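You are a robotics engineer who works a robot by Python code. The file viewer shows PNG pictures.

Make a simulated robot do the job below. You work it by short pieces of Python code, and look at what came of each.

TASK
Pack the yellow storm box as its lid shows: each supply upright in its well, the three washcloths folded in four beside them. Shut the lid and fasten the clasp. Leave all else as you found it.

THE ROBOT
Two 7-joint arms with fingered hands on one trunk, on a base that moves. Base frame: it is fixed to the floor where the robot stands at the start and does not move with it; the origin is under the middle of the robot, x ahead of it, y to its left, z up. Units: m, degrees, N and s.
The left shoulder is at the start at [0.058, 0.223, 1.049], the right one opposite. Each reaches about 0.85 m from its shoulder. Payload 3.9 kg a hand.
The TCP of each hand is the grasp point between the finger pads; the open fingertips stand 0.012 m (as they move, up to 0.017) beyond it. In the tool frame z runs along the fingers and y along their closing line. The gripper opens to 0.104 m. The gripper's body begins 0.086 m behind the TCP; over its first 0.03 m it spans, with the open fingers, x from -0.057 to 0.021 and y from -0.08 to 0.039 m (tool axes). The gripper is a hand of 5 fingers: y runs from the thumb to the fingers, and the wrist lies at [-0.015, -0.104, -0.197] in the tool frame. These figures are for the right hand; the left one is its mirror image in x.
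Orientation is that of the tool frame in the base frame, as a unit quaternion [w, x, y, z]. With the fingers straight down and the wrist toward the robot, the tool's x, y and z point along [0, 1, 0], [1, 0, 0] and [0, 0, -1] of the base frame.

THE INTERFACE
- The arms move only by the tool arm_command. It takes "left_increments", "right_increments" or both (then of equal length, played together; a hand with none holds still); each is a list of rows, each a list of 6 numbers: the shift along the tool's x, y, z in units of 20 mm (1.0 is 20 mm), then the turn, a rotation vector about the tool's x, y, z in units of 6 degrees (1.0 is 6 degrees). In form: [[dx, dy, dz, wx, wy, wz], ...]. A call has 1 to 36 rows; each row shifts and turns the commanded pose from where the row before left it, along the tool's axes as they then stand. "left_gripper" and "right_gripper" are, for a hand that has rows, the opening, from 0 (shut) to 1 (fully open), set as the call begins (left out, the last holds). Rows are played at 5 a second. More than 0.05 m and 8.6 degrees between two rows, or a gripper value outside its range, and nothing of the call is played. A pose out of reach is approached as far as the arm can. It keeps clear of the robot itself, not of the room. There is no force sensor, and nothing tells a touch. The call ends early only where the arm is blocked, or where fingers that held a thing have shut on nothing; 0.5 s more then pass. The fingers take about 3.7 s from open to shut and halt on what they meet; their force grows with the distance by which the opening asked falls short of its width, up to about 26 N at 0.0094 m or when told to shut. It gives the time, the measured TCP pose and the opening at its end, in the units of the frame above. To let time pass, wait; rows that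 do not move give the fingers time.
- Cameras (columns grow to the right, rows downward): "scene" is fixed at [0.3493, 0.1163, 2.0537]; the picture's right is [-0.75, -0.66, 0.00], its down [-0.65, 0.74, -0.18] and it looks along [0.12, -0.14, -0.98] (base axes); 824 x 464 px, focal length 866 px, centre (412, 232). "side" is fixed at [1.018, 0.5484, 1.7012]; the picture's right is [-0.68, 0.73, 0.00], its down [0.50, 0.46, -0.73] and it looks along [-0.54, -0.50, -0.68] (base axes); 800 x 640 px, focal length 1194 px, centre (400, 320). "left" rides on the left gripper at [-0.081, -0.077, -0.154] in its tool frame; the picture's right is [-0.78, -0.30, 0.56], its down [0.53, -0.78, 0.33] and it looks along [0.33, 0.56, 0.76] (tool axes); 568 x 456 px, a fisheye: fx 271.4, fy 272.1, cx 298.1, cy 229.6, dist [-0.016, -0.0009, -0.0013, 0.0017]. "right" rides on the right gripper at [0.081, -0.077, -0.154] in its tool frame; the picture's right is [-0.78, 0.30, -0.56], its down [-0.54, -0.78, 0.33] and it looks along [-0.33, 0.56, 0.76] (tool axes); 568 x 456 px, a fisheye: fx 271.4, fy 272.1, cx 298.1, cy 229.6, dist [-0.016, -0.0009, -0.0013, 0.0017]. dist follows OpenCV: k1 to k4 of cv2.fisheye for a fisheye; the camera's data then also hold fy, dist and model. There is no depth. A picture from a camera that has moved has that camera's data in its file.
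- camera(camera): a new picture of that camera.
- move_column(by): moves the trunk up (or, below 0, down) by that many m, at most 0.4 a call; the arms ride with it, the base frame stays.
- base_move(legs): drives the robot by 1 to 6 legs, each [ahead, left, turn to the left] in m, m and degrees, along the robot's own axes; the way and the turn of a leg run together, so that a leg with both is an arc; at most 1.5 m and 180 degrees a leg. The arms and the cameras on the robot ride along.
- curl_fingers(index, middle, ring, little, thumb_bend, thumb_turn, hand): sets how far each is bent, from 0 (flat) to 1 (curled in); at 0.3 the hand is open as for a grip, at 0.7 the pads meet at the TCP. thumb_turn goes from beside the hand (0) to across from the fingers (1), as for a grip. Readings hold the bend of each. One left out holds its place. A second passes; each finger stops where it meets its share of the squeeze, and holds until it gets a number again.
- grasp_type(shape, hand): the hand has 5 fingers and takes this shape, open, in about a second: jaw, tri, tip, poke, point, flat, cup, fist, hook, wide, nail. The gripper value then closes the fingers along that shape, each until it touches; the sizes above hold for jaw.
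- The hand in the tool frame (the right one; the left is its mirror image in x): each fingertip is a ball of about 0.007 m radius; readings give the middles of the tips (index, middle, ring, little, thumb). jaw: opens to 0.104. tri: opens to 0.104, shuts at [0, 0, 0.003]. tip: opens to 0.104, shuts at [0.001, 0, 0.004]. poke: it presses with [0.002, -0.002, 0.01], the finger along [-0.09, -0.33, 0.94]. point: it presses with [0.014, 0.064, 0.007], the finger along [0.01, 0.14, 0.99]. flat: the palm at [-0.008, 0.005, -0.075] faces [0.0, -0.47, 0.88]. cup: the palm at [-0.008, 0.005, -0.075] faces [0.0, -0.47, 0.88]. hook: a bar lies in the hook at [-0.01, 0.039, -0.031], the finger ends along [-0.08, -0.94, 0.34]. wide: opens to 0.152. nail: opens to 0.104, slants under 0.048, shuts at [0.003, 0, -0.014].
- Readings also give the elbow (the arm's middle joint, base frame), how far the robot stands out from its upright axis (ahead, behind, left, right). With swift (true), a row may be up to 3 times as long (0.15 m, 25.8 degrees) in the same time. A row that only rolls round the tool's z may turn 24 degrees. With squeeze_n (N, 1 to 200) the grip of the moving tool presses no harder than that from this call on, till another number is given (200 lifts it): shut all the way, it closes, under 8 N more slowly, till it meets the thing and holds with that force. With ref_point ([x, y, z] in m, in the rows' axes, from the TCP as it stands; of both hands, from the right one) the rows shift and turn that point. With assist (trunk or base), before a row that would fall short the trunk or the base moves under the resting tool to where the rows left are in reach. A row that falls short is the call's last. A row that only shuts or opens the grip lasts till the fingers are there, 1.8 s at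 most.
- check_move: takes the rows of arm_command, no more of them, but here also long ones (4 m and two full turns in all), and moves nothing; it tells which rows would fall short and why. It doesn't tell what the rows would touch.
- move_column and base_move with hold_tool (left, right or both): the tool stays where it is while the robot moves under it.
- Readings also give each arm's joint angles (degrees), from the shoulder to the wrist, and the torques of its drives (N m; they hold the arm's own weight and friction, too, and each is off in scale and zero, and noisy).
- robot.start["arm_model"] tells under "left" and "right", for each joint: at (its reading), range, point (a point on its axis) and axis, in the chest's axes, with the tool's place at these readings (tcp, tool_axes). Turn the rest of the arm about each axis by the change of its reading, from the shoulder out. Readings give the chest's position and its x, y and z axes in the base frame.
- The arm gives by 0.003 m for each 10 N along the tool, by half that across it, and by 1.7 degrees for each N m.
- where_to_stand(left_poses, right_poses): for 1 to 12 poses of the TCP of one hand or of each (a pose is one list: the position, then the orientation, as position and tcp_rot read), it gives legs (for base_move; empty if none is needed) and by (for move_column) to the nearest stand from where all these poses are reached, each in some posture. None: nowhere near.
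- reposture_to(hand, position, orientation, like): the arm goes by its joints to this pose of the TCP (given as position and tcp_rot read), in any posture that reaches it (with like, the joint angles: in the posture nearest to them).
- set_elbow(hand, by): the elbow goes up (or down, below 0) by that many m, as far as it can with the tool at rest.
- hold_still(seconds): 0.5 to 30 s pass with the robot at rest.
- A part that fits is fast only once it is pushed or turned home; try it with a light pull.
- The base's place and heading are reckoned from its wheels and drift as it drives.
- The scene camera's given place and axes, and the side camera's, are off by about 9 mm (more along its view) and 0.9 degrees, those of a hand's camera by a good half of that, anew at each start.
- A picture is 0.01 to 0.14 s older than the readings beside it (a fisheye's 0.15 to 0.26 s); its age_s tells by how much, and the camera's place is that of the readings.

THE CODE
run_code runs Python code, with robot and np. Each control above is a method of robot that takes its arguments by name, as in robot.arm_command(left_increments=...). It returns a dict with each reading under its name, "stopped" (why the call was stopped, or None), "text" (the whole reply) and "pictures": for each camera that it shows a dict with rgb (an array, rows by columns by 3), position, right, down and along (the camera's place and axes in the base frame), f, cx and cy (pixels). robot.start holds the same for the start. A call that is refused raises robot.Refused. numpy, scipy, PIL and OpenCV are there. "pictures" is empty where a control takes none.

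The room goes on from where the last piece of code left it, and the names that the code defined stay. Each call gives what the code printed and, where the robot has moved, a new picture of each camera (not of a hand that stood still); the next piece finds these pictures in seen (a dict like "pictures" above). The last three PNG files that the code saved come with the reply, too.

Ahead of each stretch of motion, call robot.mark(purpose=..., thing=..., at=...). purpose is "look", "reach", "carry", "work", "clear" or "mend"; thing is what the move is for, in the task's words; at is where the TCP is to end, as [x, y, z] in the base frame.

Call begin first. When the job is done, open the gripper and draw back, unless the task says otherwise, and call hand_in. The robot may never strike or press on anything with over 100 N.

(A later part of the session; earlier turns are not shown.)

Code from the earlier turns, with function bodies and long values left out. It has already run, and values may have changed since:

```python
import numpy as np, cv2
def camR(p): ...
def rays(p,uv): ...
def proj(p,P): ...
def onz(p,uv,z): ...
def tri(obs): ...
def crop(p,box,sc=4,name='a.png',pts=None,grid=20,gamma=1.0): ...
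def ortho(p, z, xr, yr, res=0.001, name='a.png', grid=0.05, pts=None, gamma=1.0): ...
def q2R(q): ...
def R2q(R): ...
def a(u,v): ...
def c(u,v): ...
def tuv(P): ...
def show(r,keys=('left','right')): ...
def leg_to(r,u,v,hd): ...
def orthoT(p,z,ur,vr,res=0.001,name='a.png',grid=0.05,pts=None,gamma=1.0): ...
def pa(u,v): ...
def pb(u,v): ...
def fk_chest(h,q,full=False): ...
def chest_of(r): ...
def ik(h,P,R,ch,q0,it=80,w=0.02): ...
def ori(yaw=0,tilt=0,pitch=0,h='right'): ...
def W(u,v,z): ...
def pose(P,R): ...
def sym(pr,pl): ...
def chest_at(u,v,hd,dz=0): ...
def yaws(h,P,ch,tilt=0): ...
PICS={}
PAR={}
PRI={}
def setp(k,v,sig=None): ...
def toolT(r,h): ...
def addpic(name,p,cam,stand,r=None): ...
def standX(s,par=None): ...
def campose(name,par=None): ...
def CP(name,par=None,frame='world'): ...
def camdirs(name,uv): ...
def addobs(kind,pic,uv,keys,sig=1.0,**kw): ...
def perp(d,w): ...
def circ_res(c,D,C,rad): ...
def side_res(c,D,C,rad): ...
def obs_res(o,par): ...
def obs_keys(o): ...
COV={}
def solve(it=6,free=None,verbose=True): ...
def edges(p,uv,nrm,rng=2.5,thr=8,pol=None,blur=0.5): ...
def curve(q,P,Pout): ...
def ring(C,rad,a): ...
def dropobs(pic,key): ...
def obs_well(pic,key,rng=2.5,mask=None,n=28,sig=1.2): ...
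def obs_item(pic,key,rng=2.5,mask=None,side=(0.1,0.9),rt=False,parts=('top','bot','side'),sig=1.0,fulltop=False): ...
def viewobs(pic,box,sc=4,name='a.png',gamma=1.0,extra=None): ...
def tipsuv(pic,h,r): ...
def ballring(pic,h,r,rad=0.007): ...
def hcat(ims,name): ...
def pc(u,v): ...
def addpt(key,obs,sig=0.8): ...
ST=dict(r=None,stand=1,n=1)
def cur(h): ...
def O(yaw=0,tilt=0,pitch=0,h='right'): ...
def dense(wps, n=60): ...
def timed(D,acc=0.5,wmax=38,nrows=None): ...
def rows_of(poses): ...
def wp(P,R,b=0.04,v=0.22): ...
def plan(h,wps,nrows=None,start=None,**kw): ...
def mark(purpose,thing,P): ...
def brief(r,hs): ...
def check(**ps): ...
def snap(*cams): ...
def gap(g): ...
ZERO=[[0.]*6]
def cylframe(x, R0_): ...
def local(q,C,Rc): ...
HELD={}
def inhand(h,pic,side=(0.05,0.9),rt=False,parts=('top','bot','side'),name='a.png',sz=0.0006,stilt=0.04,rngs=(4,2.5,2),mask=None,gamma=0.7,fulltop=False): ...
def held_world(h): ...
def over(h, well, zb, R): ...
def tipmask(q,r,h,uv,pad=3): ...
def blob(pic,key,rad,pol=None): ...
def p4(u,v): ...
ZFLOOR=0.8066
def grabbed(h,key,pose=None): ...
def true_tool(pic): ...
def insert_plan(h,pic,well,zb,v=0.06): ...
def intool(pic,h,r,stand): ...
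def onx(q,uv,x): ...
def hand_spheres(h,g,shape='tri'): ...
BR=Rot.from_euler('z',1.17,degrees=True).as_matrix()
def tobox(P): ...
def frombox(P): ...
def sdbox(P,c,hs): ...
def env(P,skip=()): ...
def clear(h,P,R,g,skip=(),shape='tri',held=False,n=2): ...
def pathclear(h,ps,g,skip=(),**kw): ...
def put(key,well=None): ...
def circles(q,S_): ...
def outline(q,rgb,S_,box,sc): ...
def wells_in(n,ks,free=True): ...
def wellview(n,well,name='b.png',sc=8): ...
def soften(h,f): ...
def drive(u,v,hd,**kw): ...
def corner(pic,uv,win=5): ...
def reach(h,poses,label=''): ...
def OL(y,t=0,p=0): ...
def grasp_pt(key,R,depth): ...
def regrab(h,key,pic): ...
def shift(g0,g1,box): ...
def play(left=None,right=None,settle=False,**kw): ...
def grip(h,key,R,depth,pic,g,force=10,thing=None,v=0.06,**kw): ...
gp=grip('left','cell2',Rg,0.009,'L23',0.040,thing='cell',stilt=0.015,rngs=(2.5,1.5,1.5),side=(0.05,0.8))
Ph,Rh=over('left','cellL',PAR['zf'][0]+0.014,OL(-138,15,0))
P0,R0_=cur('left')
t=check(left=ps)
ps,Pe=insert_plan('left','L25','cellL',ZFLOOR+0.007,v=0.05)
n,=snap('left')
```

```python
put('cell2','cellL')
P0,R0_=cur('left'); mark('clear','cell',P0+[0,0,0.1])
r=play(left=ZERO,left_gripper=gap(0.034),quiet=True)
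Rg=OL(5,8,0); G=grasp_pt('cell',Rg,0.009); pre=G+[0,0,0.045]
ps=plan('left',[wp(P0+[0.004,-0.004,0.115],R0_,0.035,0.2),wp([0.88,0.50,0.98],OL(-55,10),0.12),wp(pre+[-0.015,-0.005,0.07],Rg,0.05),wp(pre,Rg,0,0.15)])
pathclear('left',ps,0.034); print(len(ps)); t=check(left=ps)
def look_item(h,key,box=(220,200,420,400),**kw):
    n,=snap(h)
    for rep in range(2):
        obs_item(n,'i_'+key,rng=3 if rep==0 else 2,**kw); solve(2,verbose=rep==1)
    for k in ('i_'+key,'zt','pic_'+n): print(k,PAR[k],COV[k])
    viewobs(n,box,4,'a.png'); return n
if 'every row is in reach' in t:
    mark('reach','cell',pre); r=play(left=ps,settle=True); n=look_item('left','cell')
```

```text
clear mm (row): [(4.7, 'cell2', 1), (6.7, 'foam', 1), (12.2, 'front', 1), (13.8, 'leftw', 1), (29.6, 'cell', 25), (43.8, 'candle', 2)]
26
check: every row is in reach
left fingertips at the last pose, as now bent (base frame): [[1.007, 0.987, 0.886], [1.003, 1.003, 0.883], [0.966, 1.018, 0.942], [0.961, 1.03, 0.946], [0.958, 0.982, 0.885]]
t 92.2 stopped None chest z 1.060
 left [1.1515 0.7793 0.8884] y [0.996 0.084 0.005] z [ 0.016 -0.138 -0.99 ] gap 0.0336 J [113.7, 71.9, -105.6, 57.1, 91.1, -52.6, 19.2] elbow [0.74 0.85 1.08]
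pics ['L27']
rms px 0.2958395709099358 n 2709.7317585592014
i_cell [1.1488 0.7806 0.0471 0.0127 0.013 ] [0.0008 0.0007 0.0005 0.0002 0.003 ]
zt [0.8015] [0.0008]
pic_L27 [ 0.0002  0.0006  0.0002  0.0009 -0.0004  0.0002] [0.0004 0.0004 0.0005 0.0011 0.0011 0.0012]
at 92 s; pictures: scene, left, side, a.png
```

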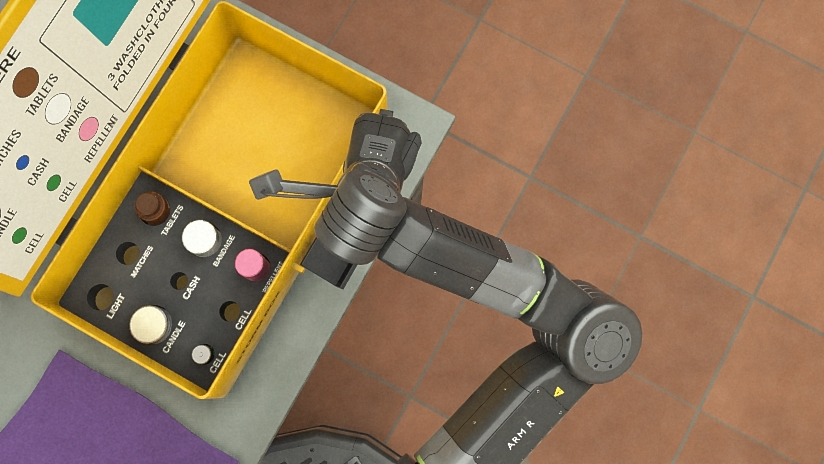

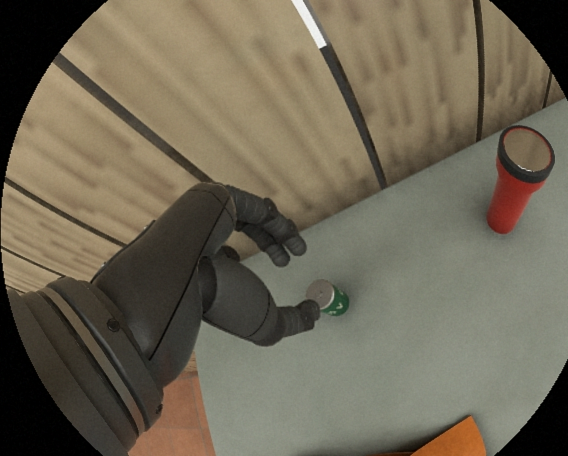

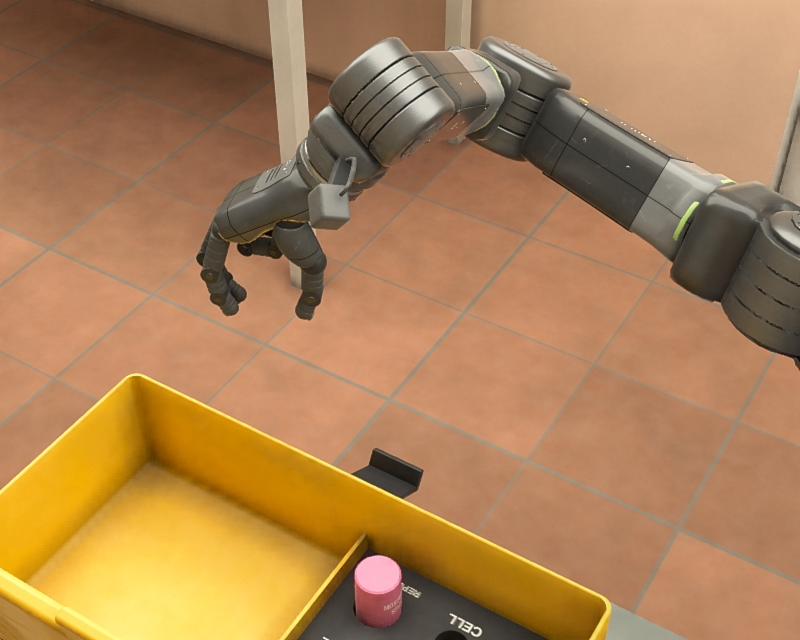

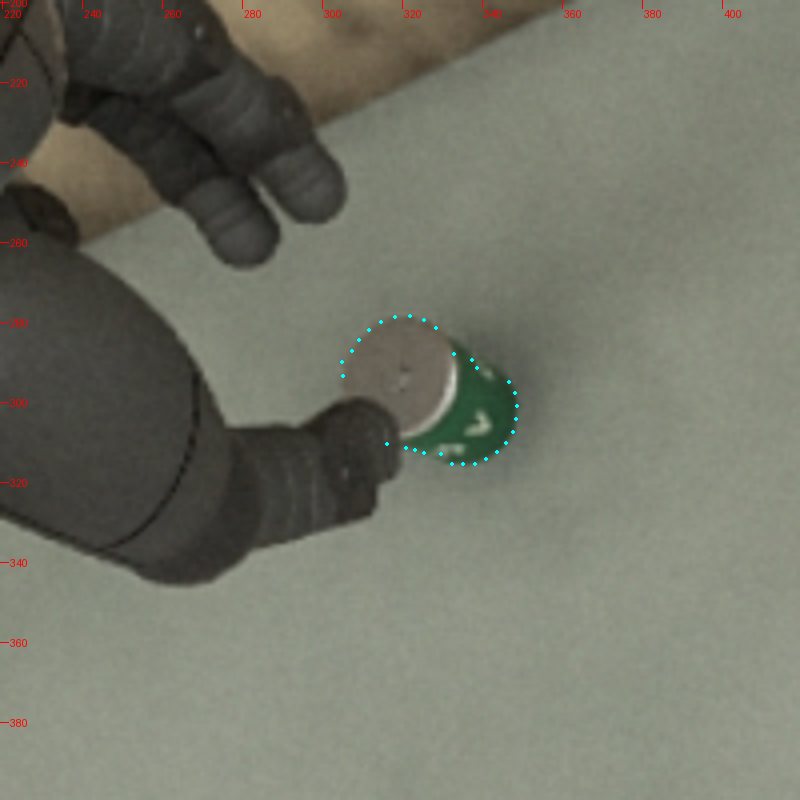

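```python
obs_item('L27','i_light',rng=2.5,side=(0.1,0.55),rt=True); solve(2,verbose=False); print(PAR['i_light'])
gp=grip('left','cell',Rg,0.009,'L27',0.039,stilt=0.015,rngs=(2.5,1.5,1.5),side=(0.05,0.8),name='b.png')
def compare(a_,b_,name='a.png',box=(260,230,385,330)):
    hcat([crop(PICS[a_]['p'],box,6,None,gamma=0.6,grid=10),crop(PICS[b_]['p'],box,6,None,gamma=0.6,grid=10)],name)
soften('left',0.3)
Ph,Rh=over('left','cellM',PAR['zf'][0]+0.014,OL(-52,8,0))
P0,R0_=cur('left')
ps=plan('left',[wp(P0+[-0.005,0,0.135],R0_,0.06,0.18),wp([0.85,0.42,1.0],OL(-30,8),0.12),wp([Ph[0]+0.004,Ph[1]+0.004,1.0],Rh,0.045),wp(Ph,Rh,0,0.13)])
pathclear('left',ps,0.025,held=True); print(len(ps)); t=check(left=ps)
if 'every row is in reach' in t and 0.015<ST['r']['left_finger_gap']<0.026 and np.linalg.norm(HELD['left']['C']-HELD['left']['C0'])<0.003:
    mark('carry','cell',Ph); r=play(left=ps,settle=True)
    n,=snap('left'); print(r['left_fingertips']); compare(gp,n)
```

```text
[1.1542 0.5921 0.1079 0.0161 0.022 ]
t 93.7 stopped None chest z 1.060
 left [1.1483 0.7803 0.8419] y [ 0.996  0.084 -0.006] z [ 0.006 -0.142 -0.99 ] gap 0.0381 J [107.3, 72.3, -105.5, 57.6, 92.7, -47.0, 19.7] elbow [0.74 0.85 1.06]
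t 95.5 stopped None chest z 1.060
 left [1.1481 0.7804 0.8422] y [ 0.996  0.084 -0.006] z [ 0.006 -0.142 -0.99 ] gap 0.0196 J [107.3, 72.3, -105.5, 57.6, 92.6, -47.0, 19.7] elbow [0.74 0.85 1.06]
[1.1488 0.781  0.8427] [[-0.0091, 0.0164, 0.0039], [0.009, 0.0153, 0.0042], [0.0248, -0.0073, -0.0606], [0.036, -0.0068, -0.0674], [0.0004, -0.0163, 0.002]]
pics ['L28']
inhand bottom [0.0051 0.0017 0.0406] top [-0.0012  0.002  -0.0059] moved [-0.0007  0.0007  0.0001] tilt deg [-0.43  0.67] r 0.0126 rms 0.36 {'top': 21, 'bot': 16, 'side': 11}
clear mm (row): [(4.4, 'table', 1), (14.5, 'foam', 27), (19.9, 'front', 27), (24.6, 'repel', 27), (34.1, 'leftw', 20), (42.8, 'cell2', 27)]
28
check: every row is in reach
left fingertips at the last pose, as now bent (base frame): [[0.615, 0.202, 0.891], [0.627, 0.215, 0.889], [0.625, 0.249, 0.951], [0.632, 0.258, 0.955], [0.596, 0.23, 0.891]]
t 102.1 stopped None chest z 1.058
 left [0.6363 0.0969 0.8941] y [ 0.616 -0.787  0.   ] z [-0.109 -0.085 -0.99 ] gap 0.0182 J [110.8, -2.2, -92.9, 101.1, 63.9, -71.3, 86.9] elbow [0.78 0.46 1.11]
pics ['L29']
[[-0.0082, 0.0169, 0.004], [0.0096, 0.017, 0.0042], [0.0254, -0.0042, -0.0653], [0.0369, -0.0063, -0.071], [0.0008, -0.0186, 0.0029]]
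at 102 s; pictures: scene, left, side, b.png, a.png
```

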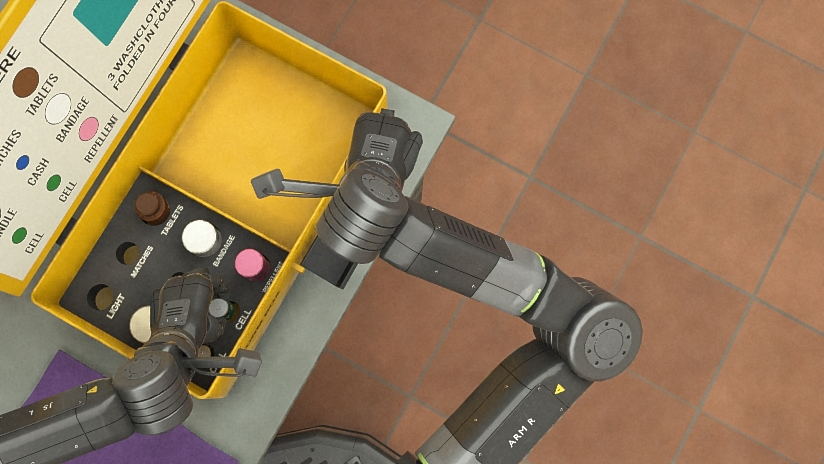

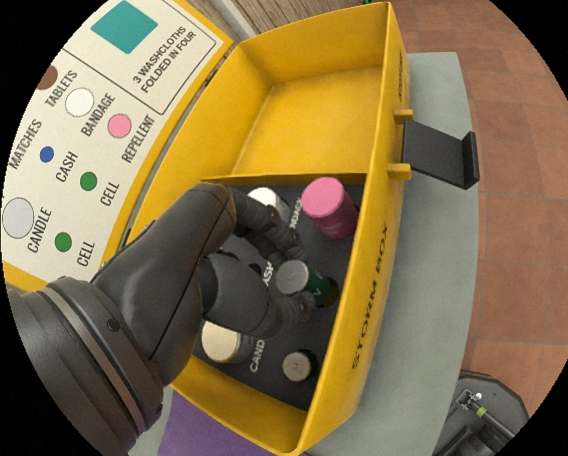

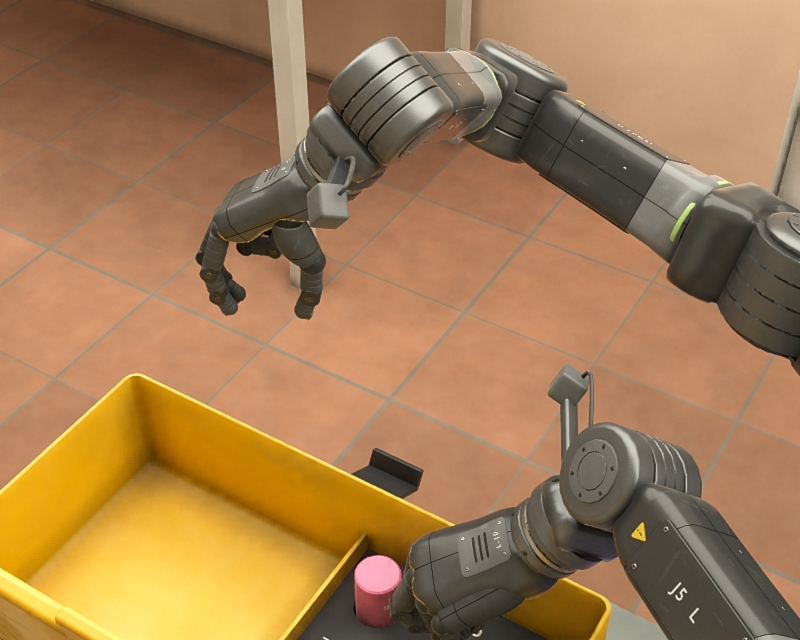

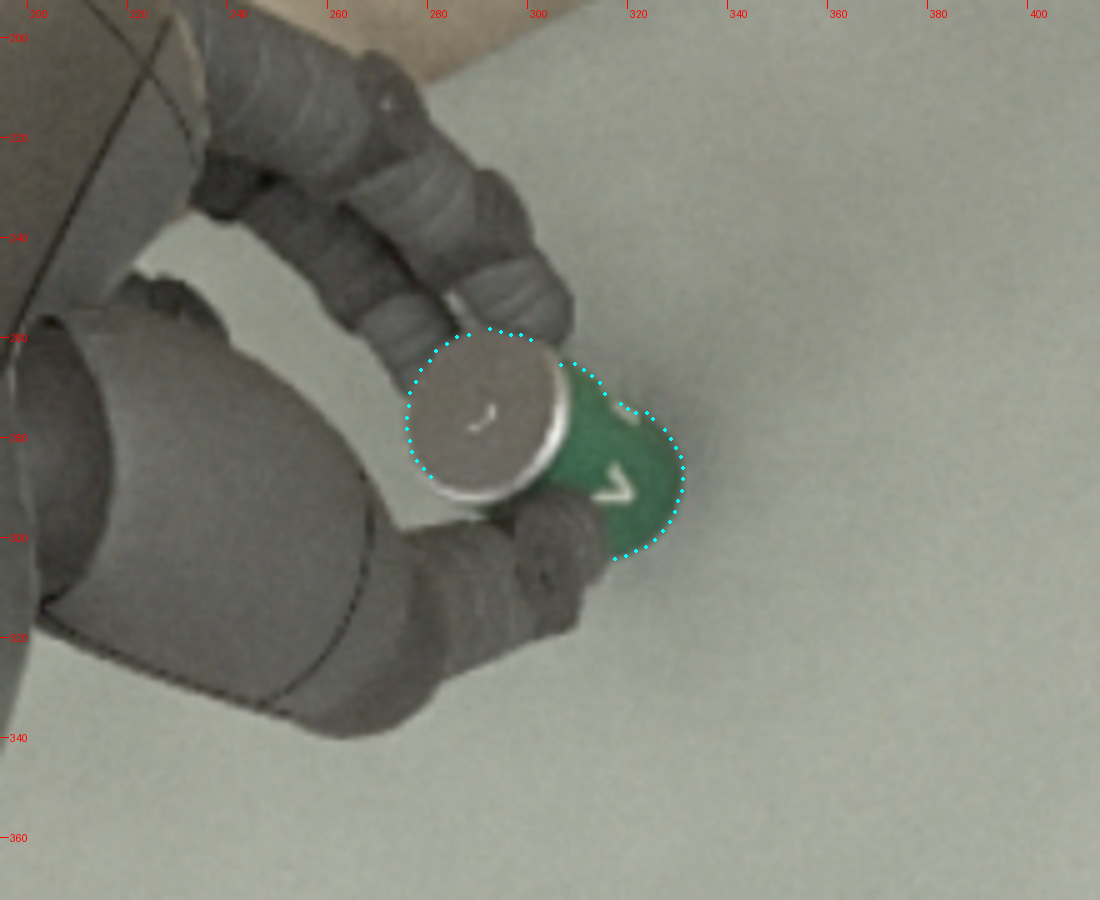

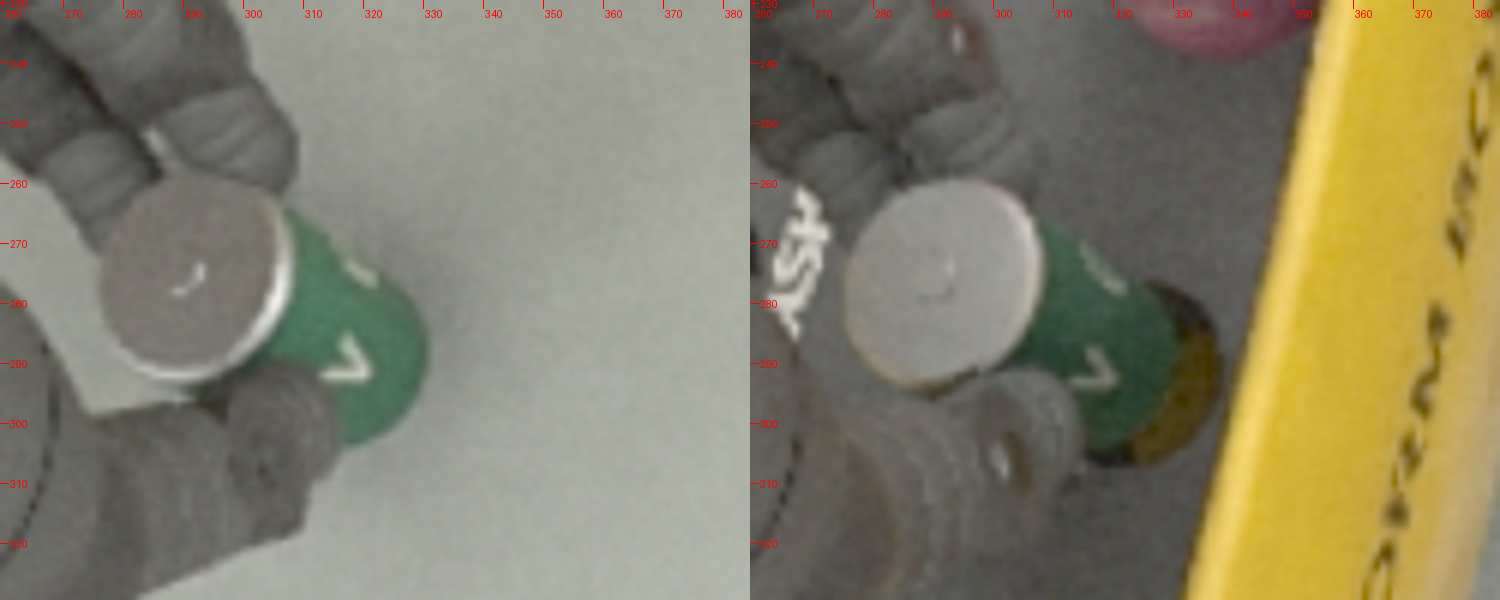

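```python
def dots_in(n,ks):
    q=CP(n)
    for k in ks:
        rad={'dgM':.0125,'dgL':.0125,'dpink':.0175,'dblue':.0105,'orange':.014,'red':.016}[k]
        e1=np.array([0.204,0,0.979]); e2=BR[:,1]; a_=np.linspace(0,2*np.pi,24,endpoint=False); C=PAR[k][:3]
        uv,nr=curve(q,C+rad*(np.cos(a_)[:,None]*e1+np.sin(a_)[:,None]*e2),C+1.1*rad*(np.cos(a_)[:,None]*e1+np.sin(a_)[:,None]*e2))
        e,ok=edges(PICS[n]['p'],uv,nr,4)
        if ok.sum()>18:
            d=((e-uv)*nr).sum(1)[ok]; s_=np.linalg.lstsq(np.c_[nr[ok],np.ones(ok.sum())],d,rcond=None)[0]
            print(k,s_.round(1),end=' '); addobs('pt',n,proj(q,C)[0]+s_[:2],[k],0.6)
    print()
dots_in('L29',('dgM','dgL','dpink','dblue'))
for rep in range(2):
    obs_well('L29','w_cellM',rng=2,n=60,mask=lambda uv,P:(uv[:,0]>332)|(uv[:,1]>306)); solve(2)
print(PAR['pic_L29'])
regrab('left','cell',gp); inhand('left','L29',stilt=0.015,rngs=(2,1.5,1.5),side=(0.05,0.8),mask=lambda e:e[:,1]<303.5); wellview('L29','cellM')
```

```text
dgM [-0.3  0.8 -1. ] dgL [ 0.   0.2 -1.1] dpink [-0.5  0.8 -0.4] dblue [-0.2  0.9 -0.8] 
rms px 0.2981192420760001 n 2771.6238851291428
rms px 0.298459678505408 n 2772.022645559127
[ 0.     -0.0002  0.0001  0.0001 -0.0002 -0.0005]
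inhand bottom [0.0075 0.0014 0.0404] top [ 0.0009  0.0011 -0.0061] moved [ 0.0016  0.0004 -0.0002] tilt deg [-0.11 -0.  ] r 0.0126 rms 0.14 {'top': 24, 'bot': 7, 'side': 7}
bottom [0.6386 0.0967 0.8532] axis [-0.0048  0.0037  1.    ] well [0.6349 0.0955 0.0144] off mm [3.7 1.2]
at 102 s; pictures: a.png, b.png
```

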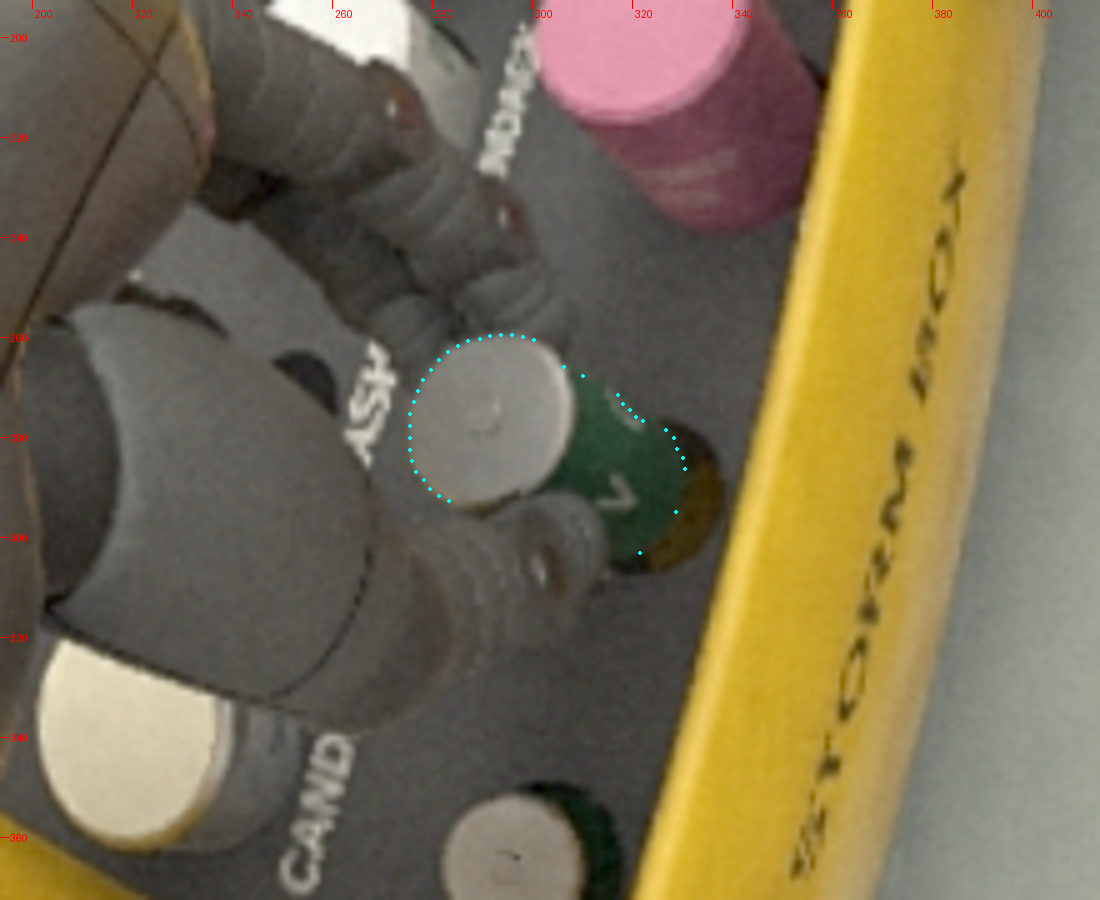

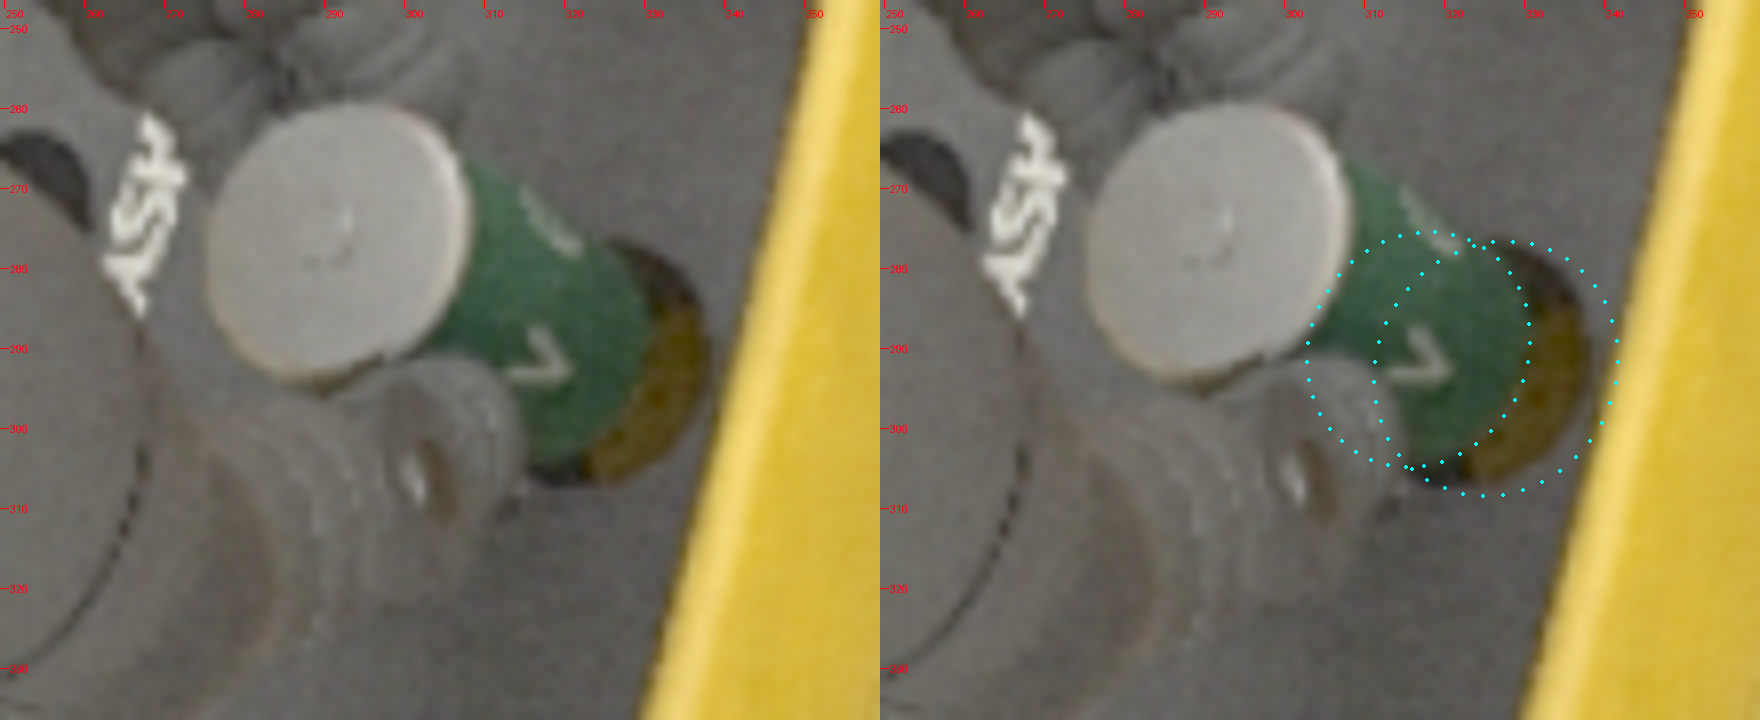

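```python
dropobs('L29','w_cellM'); solve(4); print(PAR['cam_left'],PAR['pic_L29'])
def pw(u,v): return (250+u/8-.5,247+v/8-.5)
man=np.array([pw(625,241),pw(660,256),pw(688,285),pw(705,325),pw(709,370),pw(700,415),pw(675,452),pw(640,477),pw(600,487),pw(560,486)])
nr=man-man.mean(0)+[6,0]; nr/=np.linalg.norm(nr,axis=1)[:,None]
e,ok=edges(PICS['L29']['p'],man,nr,1.2,thr=3); print((e-man).round(1).T,ok)
addobs('well','L29',np.where(ok[:,None],e,man),['w_cellM'],0.5); solve(4); print(PAR['cam_left'],PAR['pic_L29'])
regrab('left','cell',gp); inhand('left','L29',stilt=0.015,rngs=(2,1.5,1.5),side=(0.05,0.8),mask=lambda e:e[:,1]<303.5,name=None); wellview('L29','cellM')
```

```text
rms px 0.2944920713382548 n 2758.6651983458155
[ 0.0004 -0.0015 -0.0047 -0.0075  0.007   0.0081] [-0.0001 -0.0002  0.0001 -0.0001 -0.0001 -0.0005]
[[ 0.   0.   0.2  0.   0.6 -0.1 -0.3 -0.1 -0.  -0.1]
 [-0.3 -0.1 -0.3 -0.  -0.1 -0.  -0.3 -0.4  0.   0.2]] [ True  True  True  True  True  True  True  True  True  True]
rms px 0.29794753957094383 n 2763.912338319838
[ 0.0008 -0.0015 -0.0048 -0.0079  0.0061  0.0076] [-0.0013 -0.0001  0.0001 -0.0001  0.0009 -0.0004]
inhand bottom [0.0072 0.0011 0.0405] top [ 0.0006  0.0008 -0.006 ] moved [ 0.0013  0.0003 -0.0002] tilt deg [-0.11  0.05] r 0.0126 rms 0.18 {'top': 24, 'bot': 7, 'side': 8}
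bottom [0.6361 0.0969 0.853 ] axis [-0.0034  0.003   1.    ] well [0.6351 0.0957 0.0143] off mm [1.  1.2]
at 102 s; pictures: b.png
```

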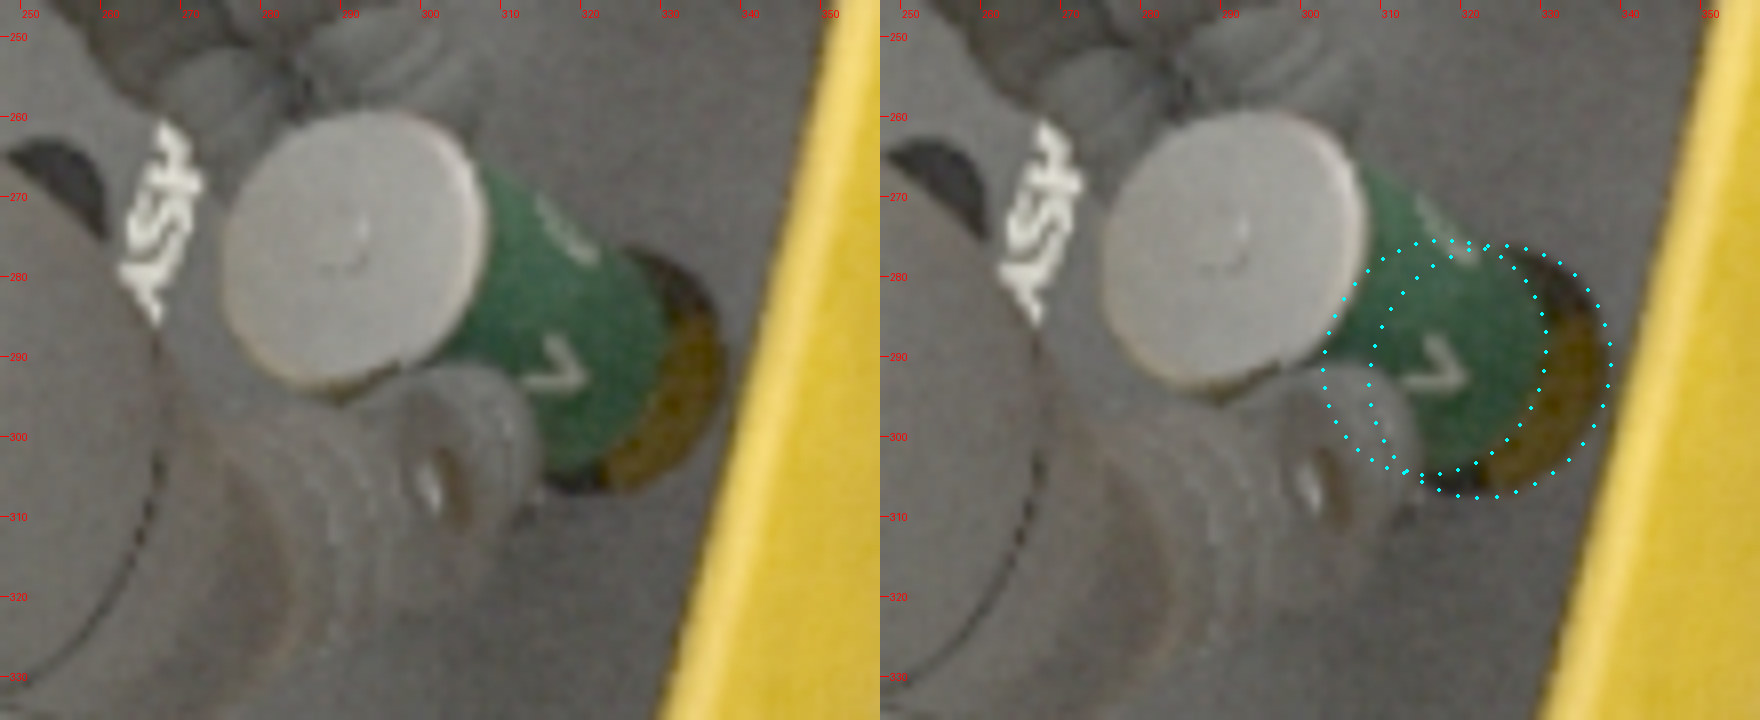

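```python
ps,Pe=insert_plan('left','L29','cellM',ZFLOOR+0.007,v=0.05); pathclear('left',ps,0.034)
mark('carry','cell',Pe); r=play(left=ps)
n,=snap('left'); compare('L29',n)
```

```text
bottom now [0.6361 0.0969 0.853 ] well [0.6351 0.0957 0.0143] turn deg 0.26 TCP end [0.6334 0.0955 0.8547]
clear mm (row): [(2.4, 'foam', 5), (14.4, 'repel', 5), (15.0, 'front', 4), (26.7, 'cell2', 5)]
t 103.5 stopped None chest z 1.057
 left [0.6348 0.0962 0.8547] y [ 0.615 -0.788 -0.009] z [-0.111 -0.076 -0.991] gap 0.0182 J [102.7, -2.6, -92.6, 100.9, 56.8, -73.6, 86.2] elbow [0.78 0.45 1.06]
pics ['L30']
at 104 s; pictures: scene, left, side, a.png
```

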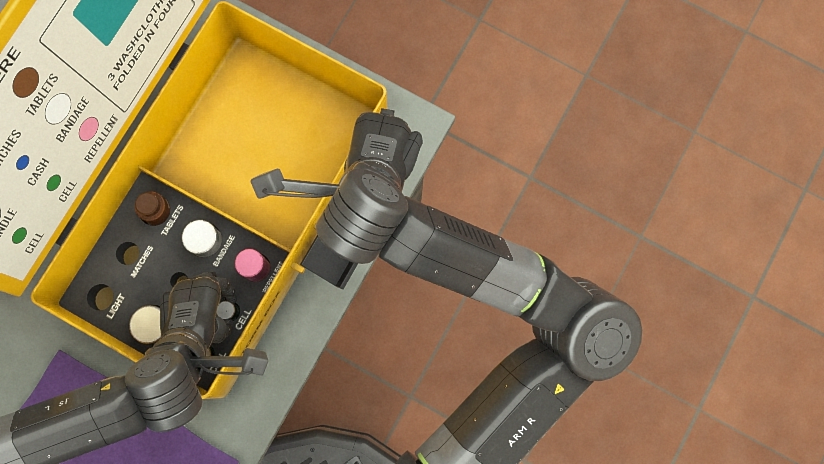

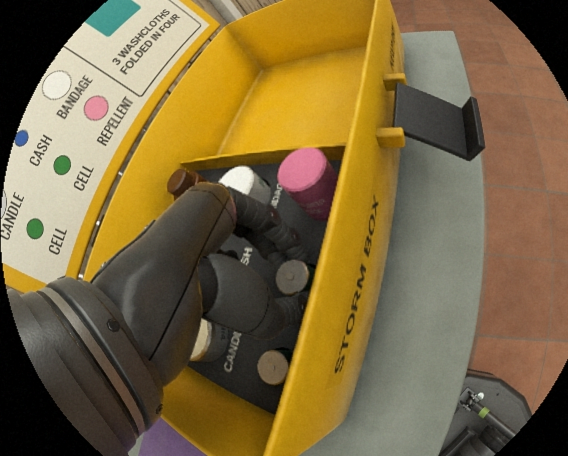

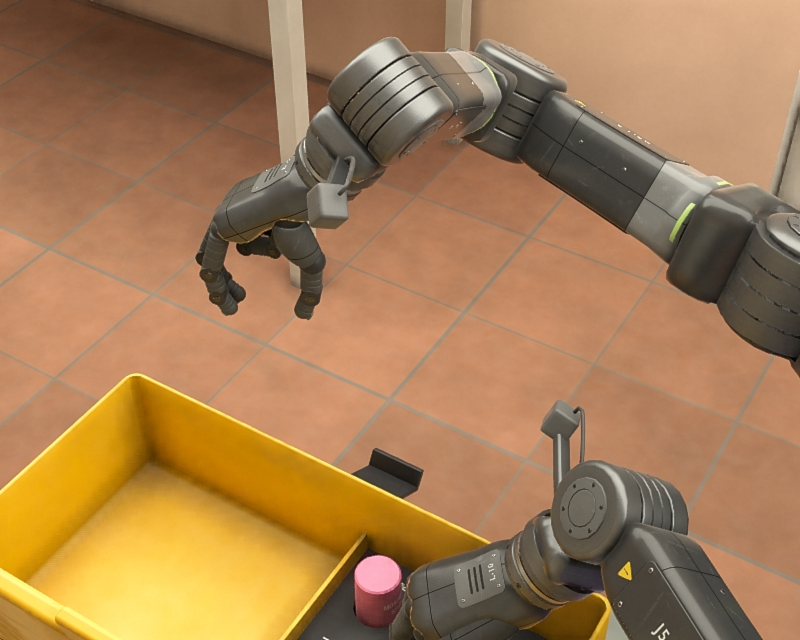

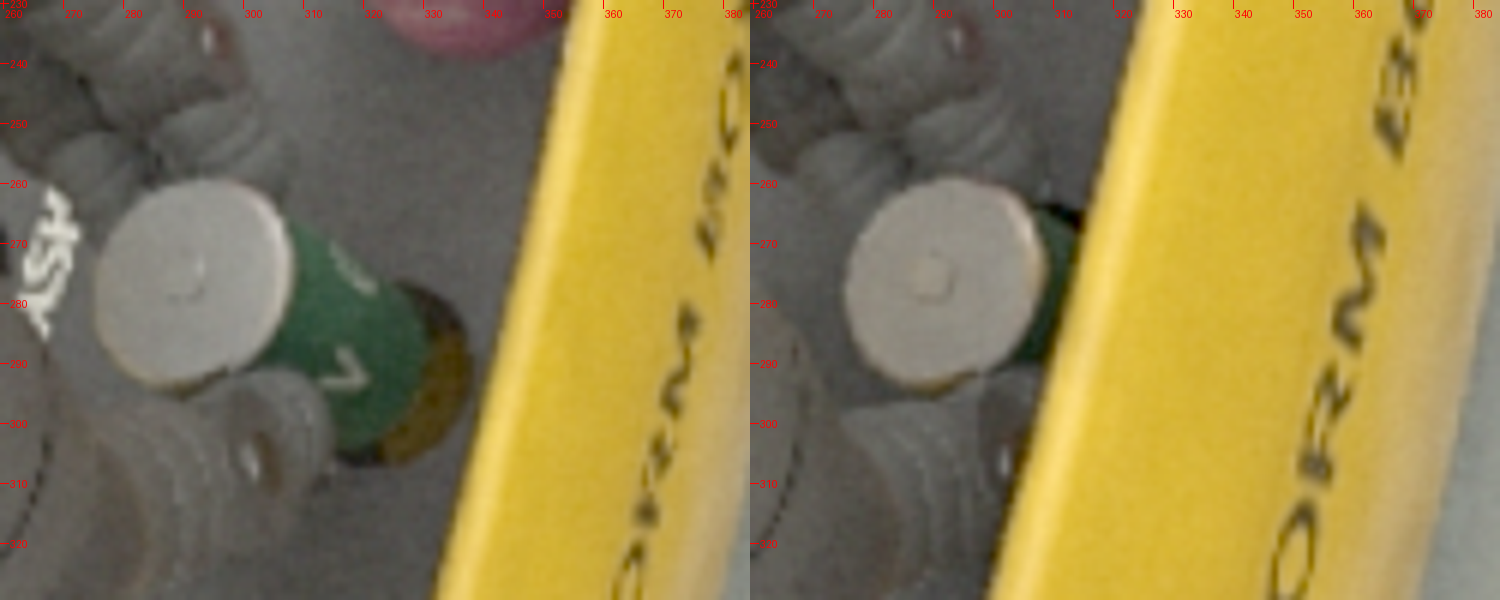

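```python
put('cell','cellM')
PRI['i_cash']=(np.array([0.931,0.931,0.078,0.0105,0.0118]),np.array([.03,.03,.0015,.002,.002])); solve(2,verbose=False); put('cash')
P0,R0_=cur('left'); mark('clear','cell',P0+[0,0,0.1])
r=play(left=ZERO,left_gripper=gap(0.034),quiet=True)
Rg=OL(-20,0,0); G=grasp_pt('cash',Rg,0.019); pre=G+[0,0,0.05]
ps=plan('left',[wp(P0+[0.003,0.003,0.12],R0_,0.035,0.2),wp([0.80,0.55,0.99],OL(-35,4),0.12),wp(pre+[-0.005,-0.01,0.065],Rg,0.05),wp(pre,Rg,0,0.15)])
pathclear('left',ps,0.034); print(len(ps)); t=check(left=ps)
if 'every row is in reach' in t:
    mark('reach','cash',pre); r=play(left=ps,settle=True); n=look_item('left','cash',rt=True,side=(0.05,0.55),mask=lambda uv,P:np.hypot(uv[:,0]-309,uv[:,1]-311)>15)
```

```text
clear mm (row): [(4.8, 'cell', 1), (6.6, 'foam', 1), (15.2, 'repel', 1), (16.1, 'front', 1), (27.0, 'cash', 26), (30.6, 'orange', 26)]
27
check: every row is in reach
left fingertips at the last pose, as now bent (base frame): [[0.758, 1.083, 0.904], [0.761, 1.099, 0.904], [0.733, 1.12, 0.965], [0.733, 1.132, 0.971], [0.711, 1.098, 0.905]]
t 111.7 stopped None chest z 1.058
 left [0.93   0.9304 0.9078] y [ 0.94  -0.342  0.002] z [-0.001 -0.01  -1.   ] gap 0.0319 J [112.9, 112.1, -86.7, 85.0, 97.9, -70.7, -22.6] elbow [0.55 0.95 1.03]
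pics ['L31']
rms px 0.2973929534311479 n 2800.8520992654735
i_cash [0.9312 0.9302 0.0774 0.0103 0.0118] [0.0008 0.0006 0.0009 0.0002 0.0002]
zt [0.8011] [0.0007]
pic_L31 [-0.     -0.      0.      0.0001  0.0001 -0.    ] [0.0004 0.0004 0.0005 0.0011 0.0011 0.0012]
at 112 s; pictures: scene, left, side, a.png
```

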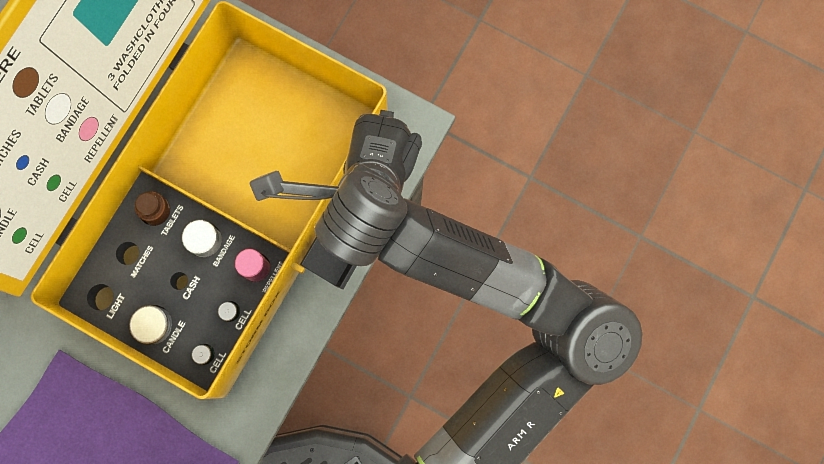

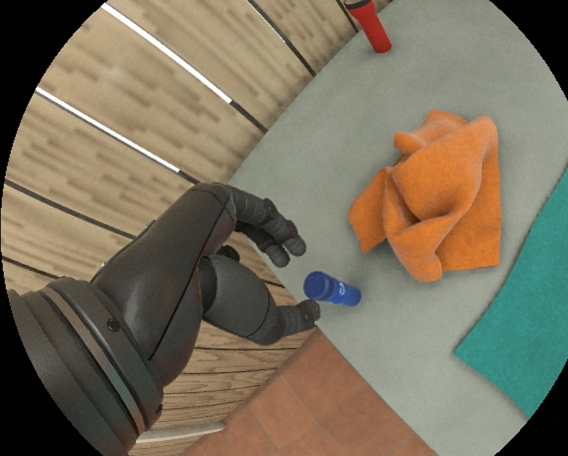

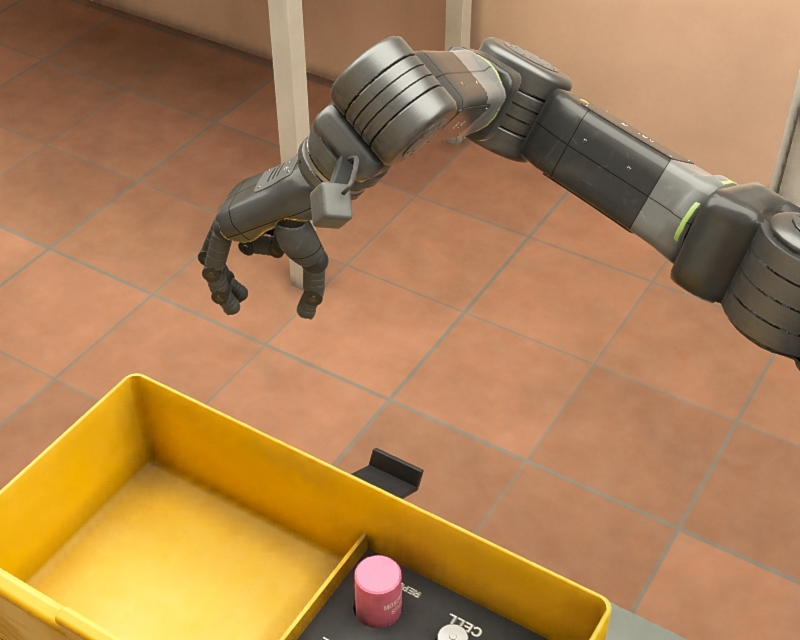

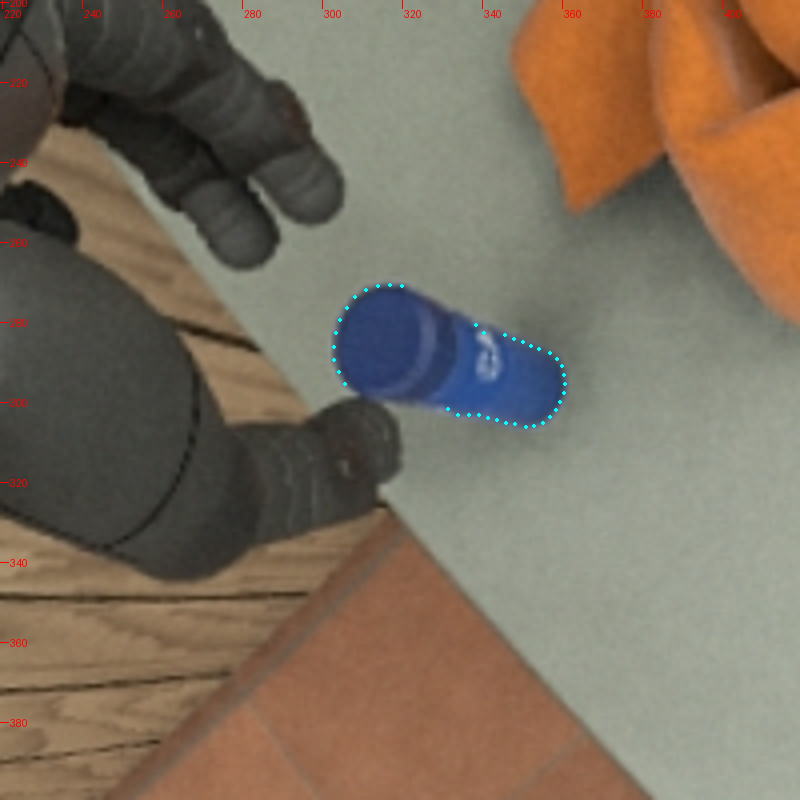

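```python
gp=grip('left','cash',Rg,0.020,'L31',0.037,stilt=0.03,rngs=(2.5,1.5,1.5),side=(0.05,0.55),rt=True,name='b.png')
soften('left',0.5)
Ph,Rh=over('left','cash',PAR['zf'][0]+0.014,OL(-35,0,0))
P0,R0_=cur('left')
ps=plan('left',[wp(P0+[0,0,0.13],R0_,0.06,0.18),wp([0.80,0.50,1.015],OL(-28,0),0.12),wp([Ph[0],Ph[1]+0.004,1.015],Rh,0.05),wp(Ph,Rh,0,0.13)])
pathclear('left',ps,0.02,held=True); print(len(ps)); t=check(left=ps)
if 'every row is in reach' in t and 0.010<ST['r']['left_finger_gap']<0.024 and np.linalg.norm(HELD['left']['C']-HELD['left']['C0'])<0.004:
    mark('carry','cash',Ph); r=play(left=ps,settle=True)
    n,=snap('left'); print(r['left_fingertips']); compare(gp,n)
```

```text
t 113.1 stopped None chest z 1.058
 left [0.9315 0.9306 0.8615] y [ 0.94  -0.342  0.001] z [ 0.002  0.001 -1.   ] gap 0.0353 J [111.9, 113.4, -94.3, 86.0, 99.1, -62.2, -24.5] elbow [0.54 0.95 1.02]
t 114.9 stopped None chest z 1.058
 left [0.9316 0.9305 0.8617] y [ 0.94  -0.342  0.001] z [ 0.002  0.001 -1.   ] gap 0.0143 J [111.9, 113.4, -94.3, 86.0, 99.1, -62.2, -24.5] elbow [0.54 0.95 1.02]
[0.9312 0.9302 0.8619] [[-0.0093, 0.014, 0.0035], [0.009, 0.0128, 0.0031], [0.0237, -0.0078, -0.0607], [0.0361, -0.0081, -0.0668], [0.0007, -0.0165, 0.0032]]
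pics ['L32']
inhand bottom [0.0002 0.0002 0.0606] top [-0.0011  0.002  -0.0167] moved [ 0.0007  0.0005 -0.    ] tilt deg [1.47 0.85] r 0.0104 rms 0.11 {'top': 18, 'bot': 18, 'side': 15}
clear mm (row): [(4.1, 'table', 1), (5.7, 'orange', 1), (14.5, 'foam', 27), (29.4, 'leftw', 21), (33.6, 'candle', 26), (34.7, 'bandage', 27)]
28
check: every row is in reach
left fingertips at the last pose, as now bent (base frame): [[0.701, 0.22, 0.909], [0.708, 0.237, 0.909], [0.695, 0.259, 0.974], [0.699, 0.271, 0.98], [0.677, 0.24, 0.91]]
t 121.5 stopped None chest z 1.057
 left [0.7196 0.0948 0.9125] y [ 0.821 -0.57   0.007] z [ 0.003 -0.007 -1.   ] gap 0.0137 J [110.7, -4.4, -90.6, 88.6, 63.5, -85.2, 86.1] elbow [0.77 0.45 1.11]
pics ['L33']
[[-0.0093, 0.014, 0.0035], [0.0077, 0.0123, 0.0043], [0.0244, -0.004, -0.0665], [0.0369, -0.0062, -0.0709], [0.0007, -0.0165, 0.0032]]
at 121 s; pictures: scene, left, side, b.png, a.png
```

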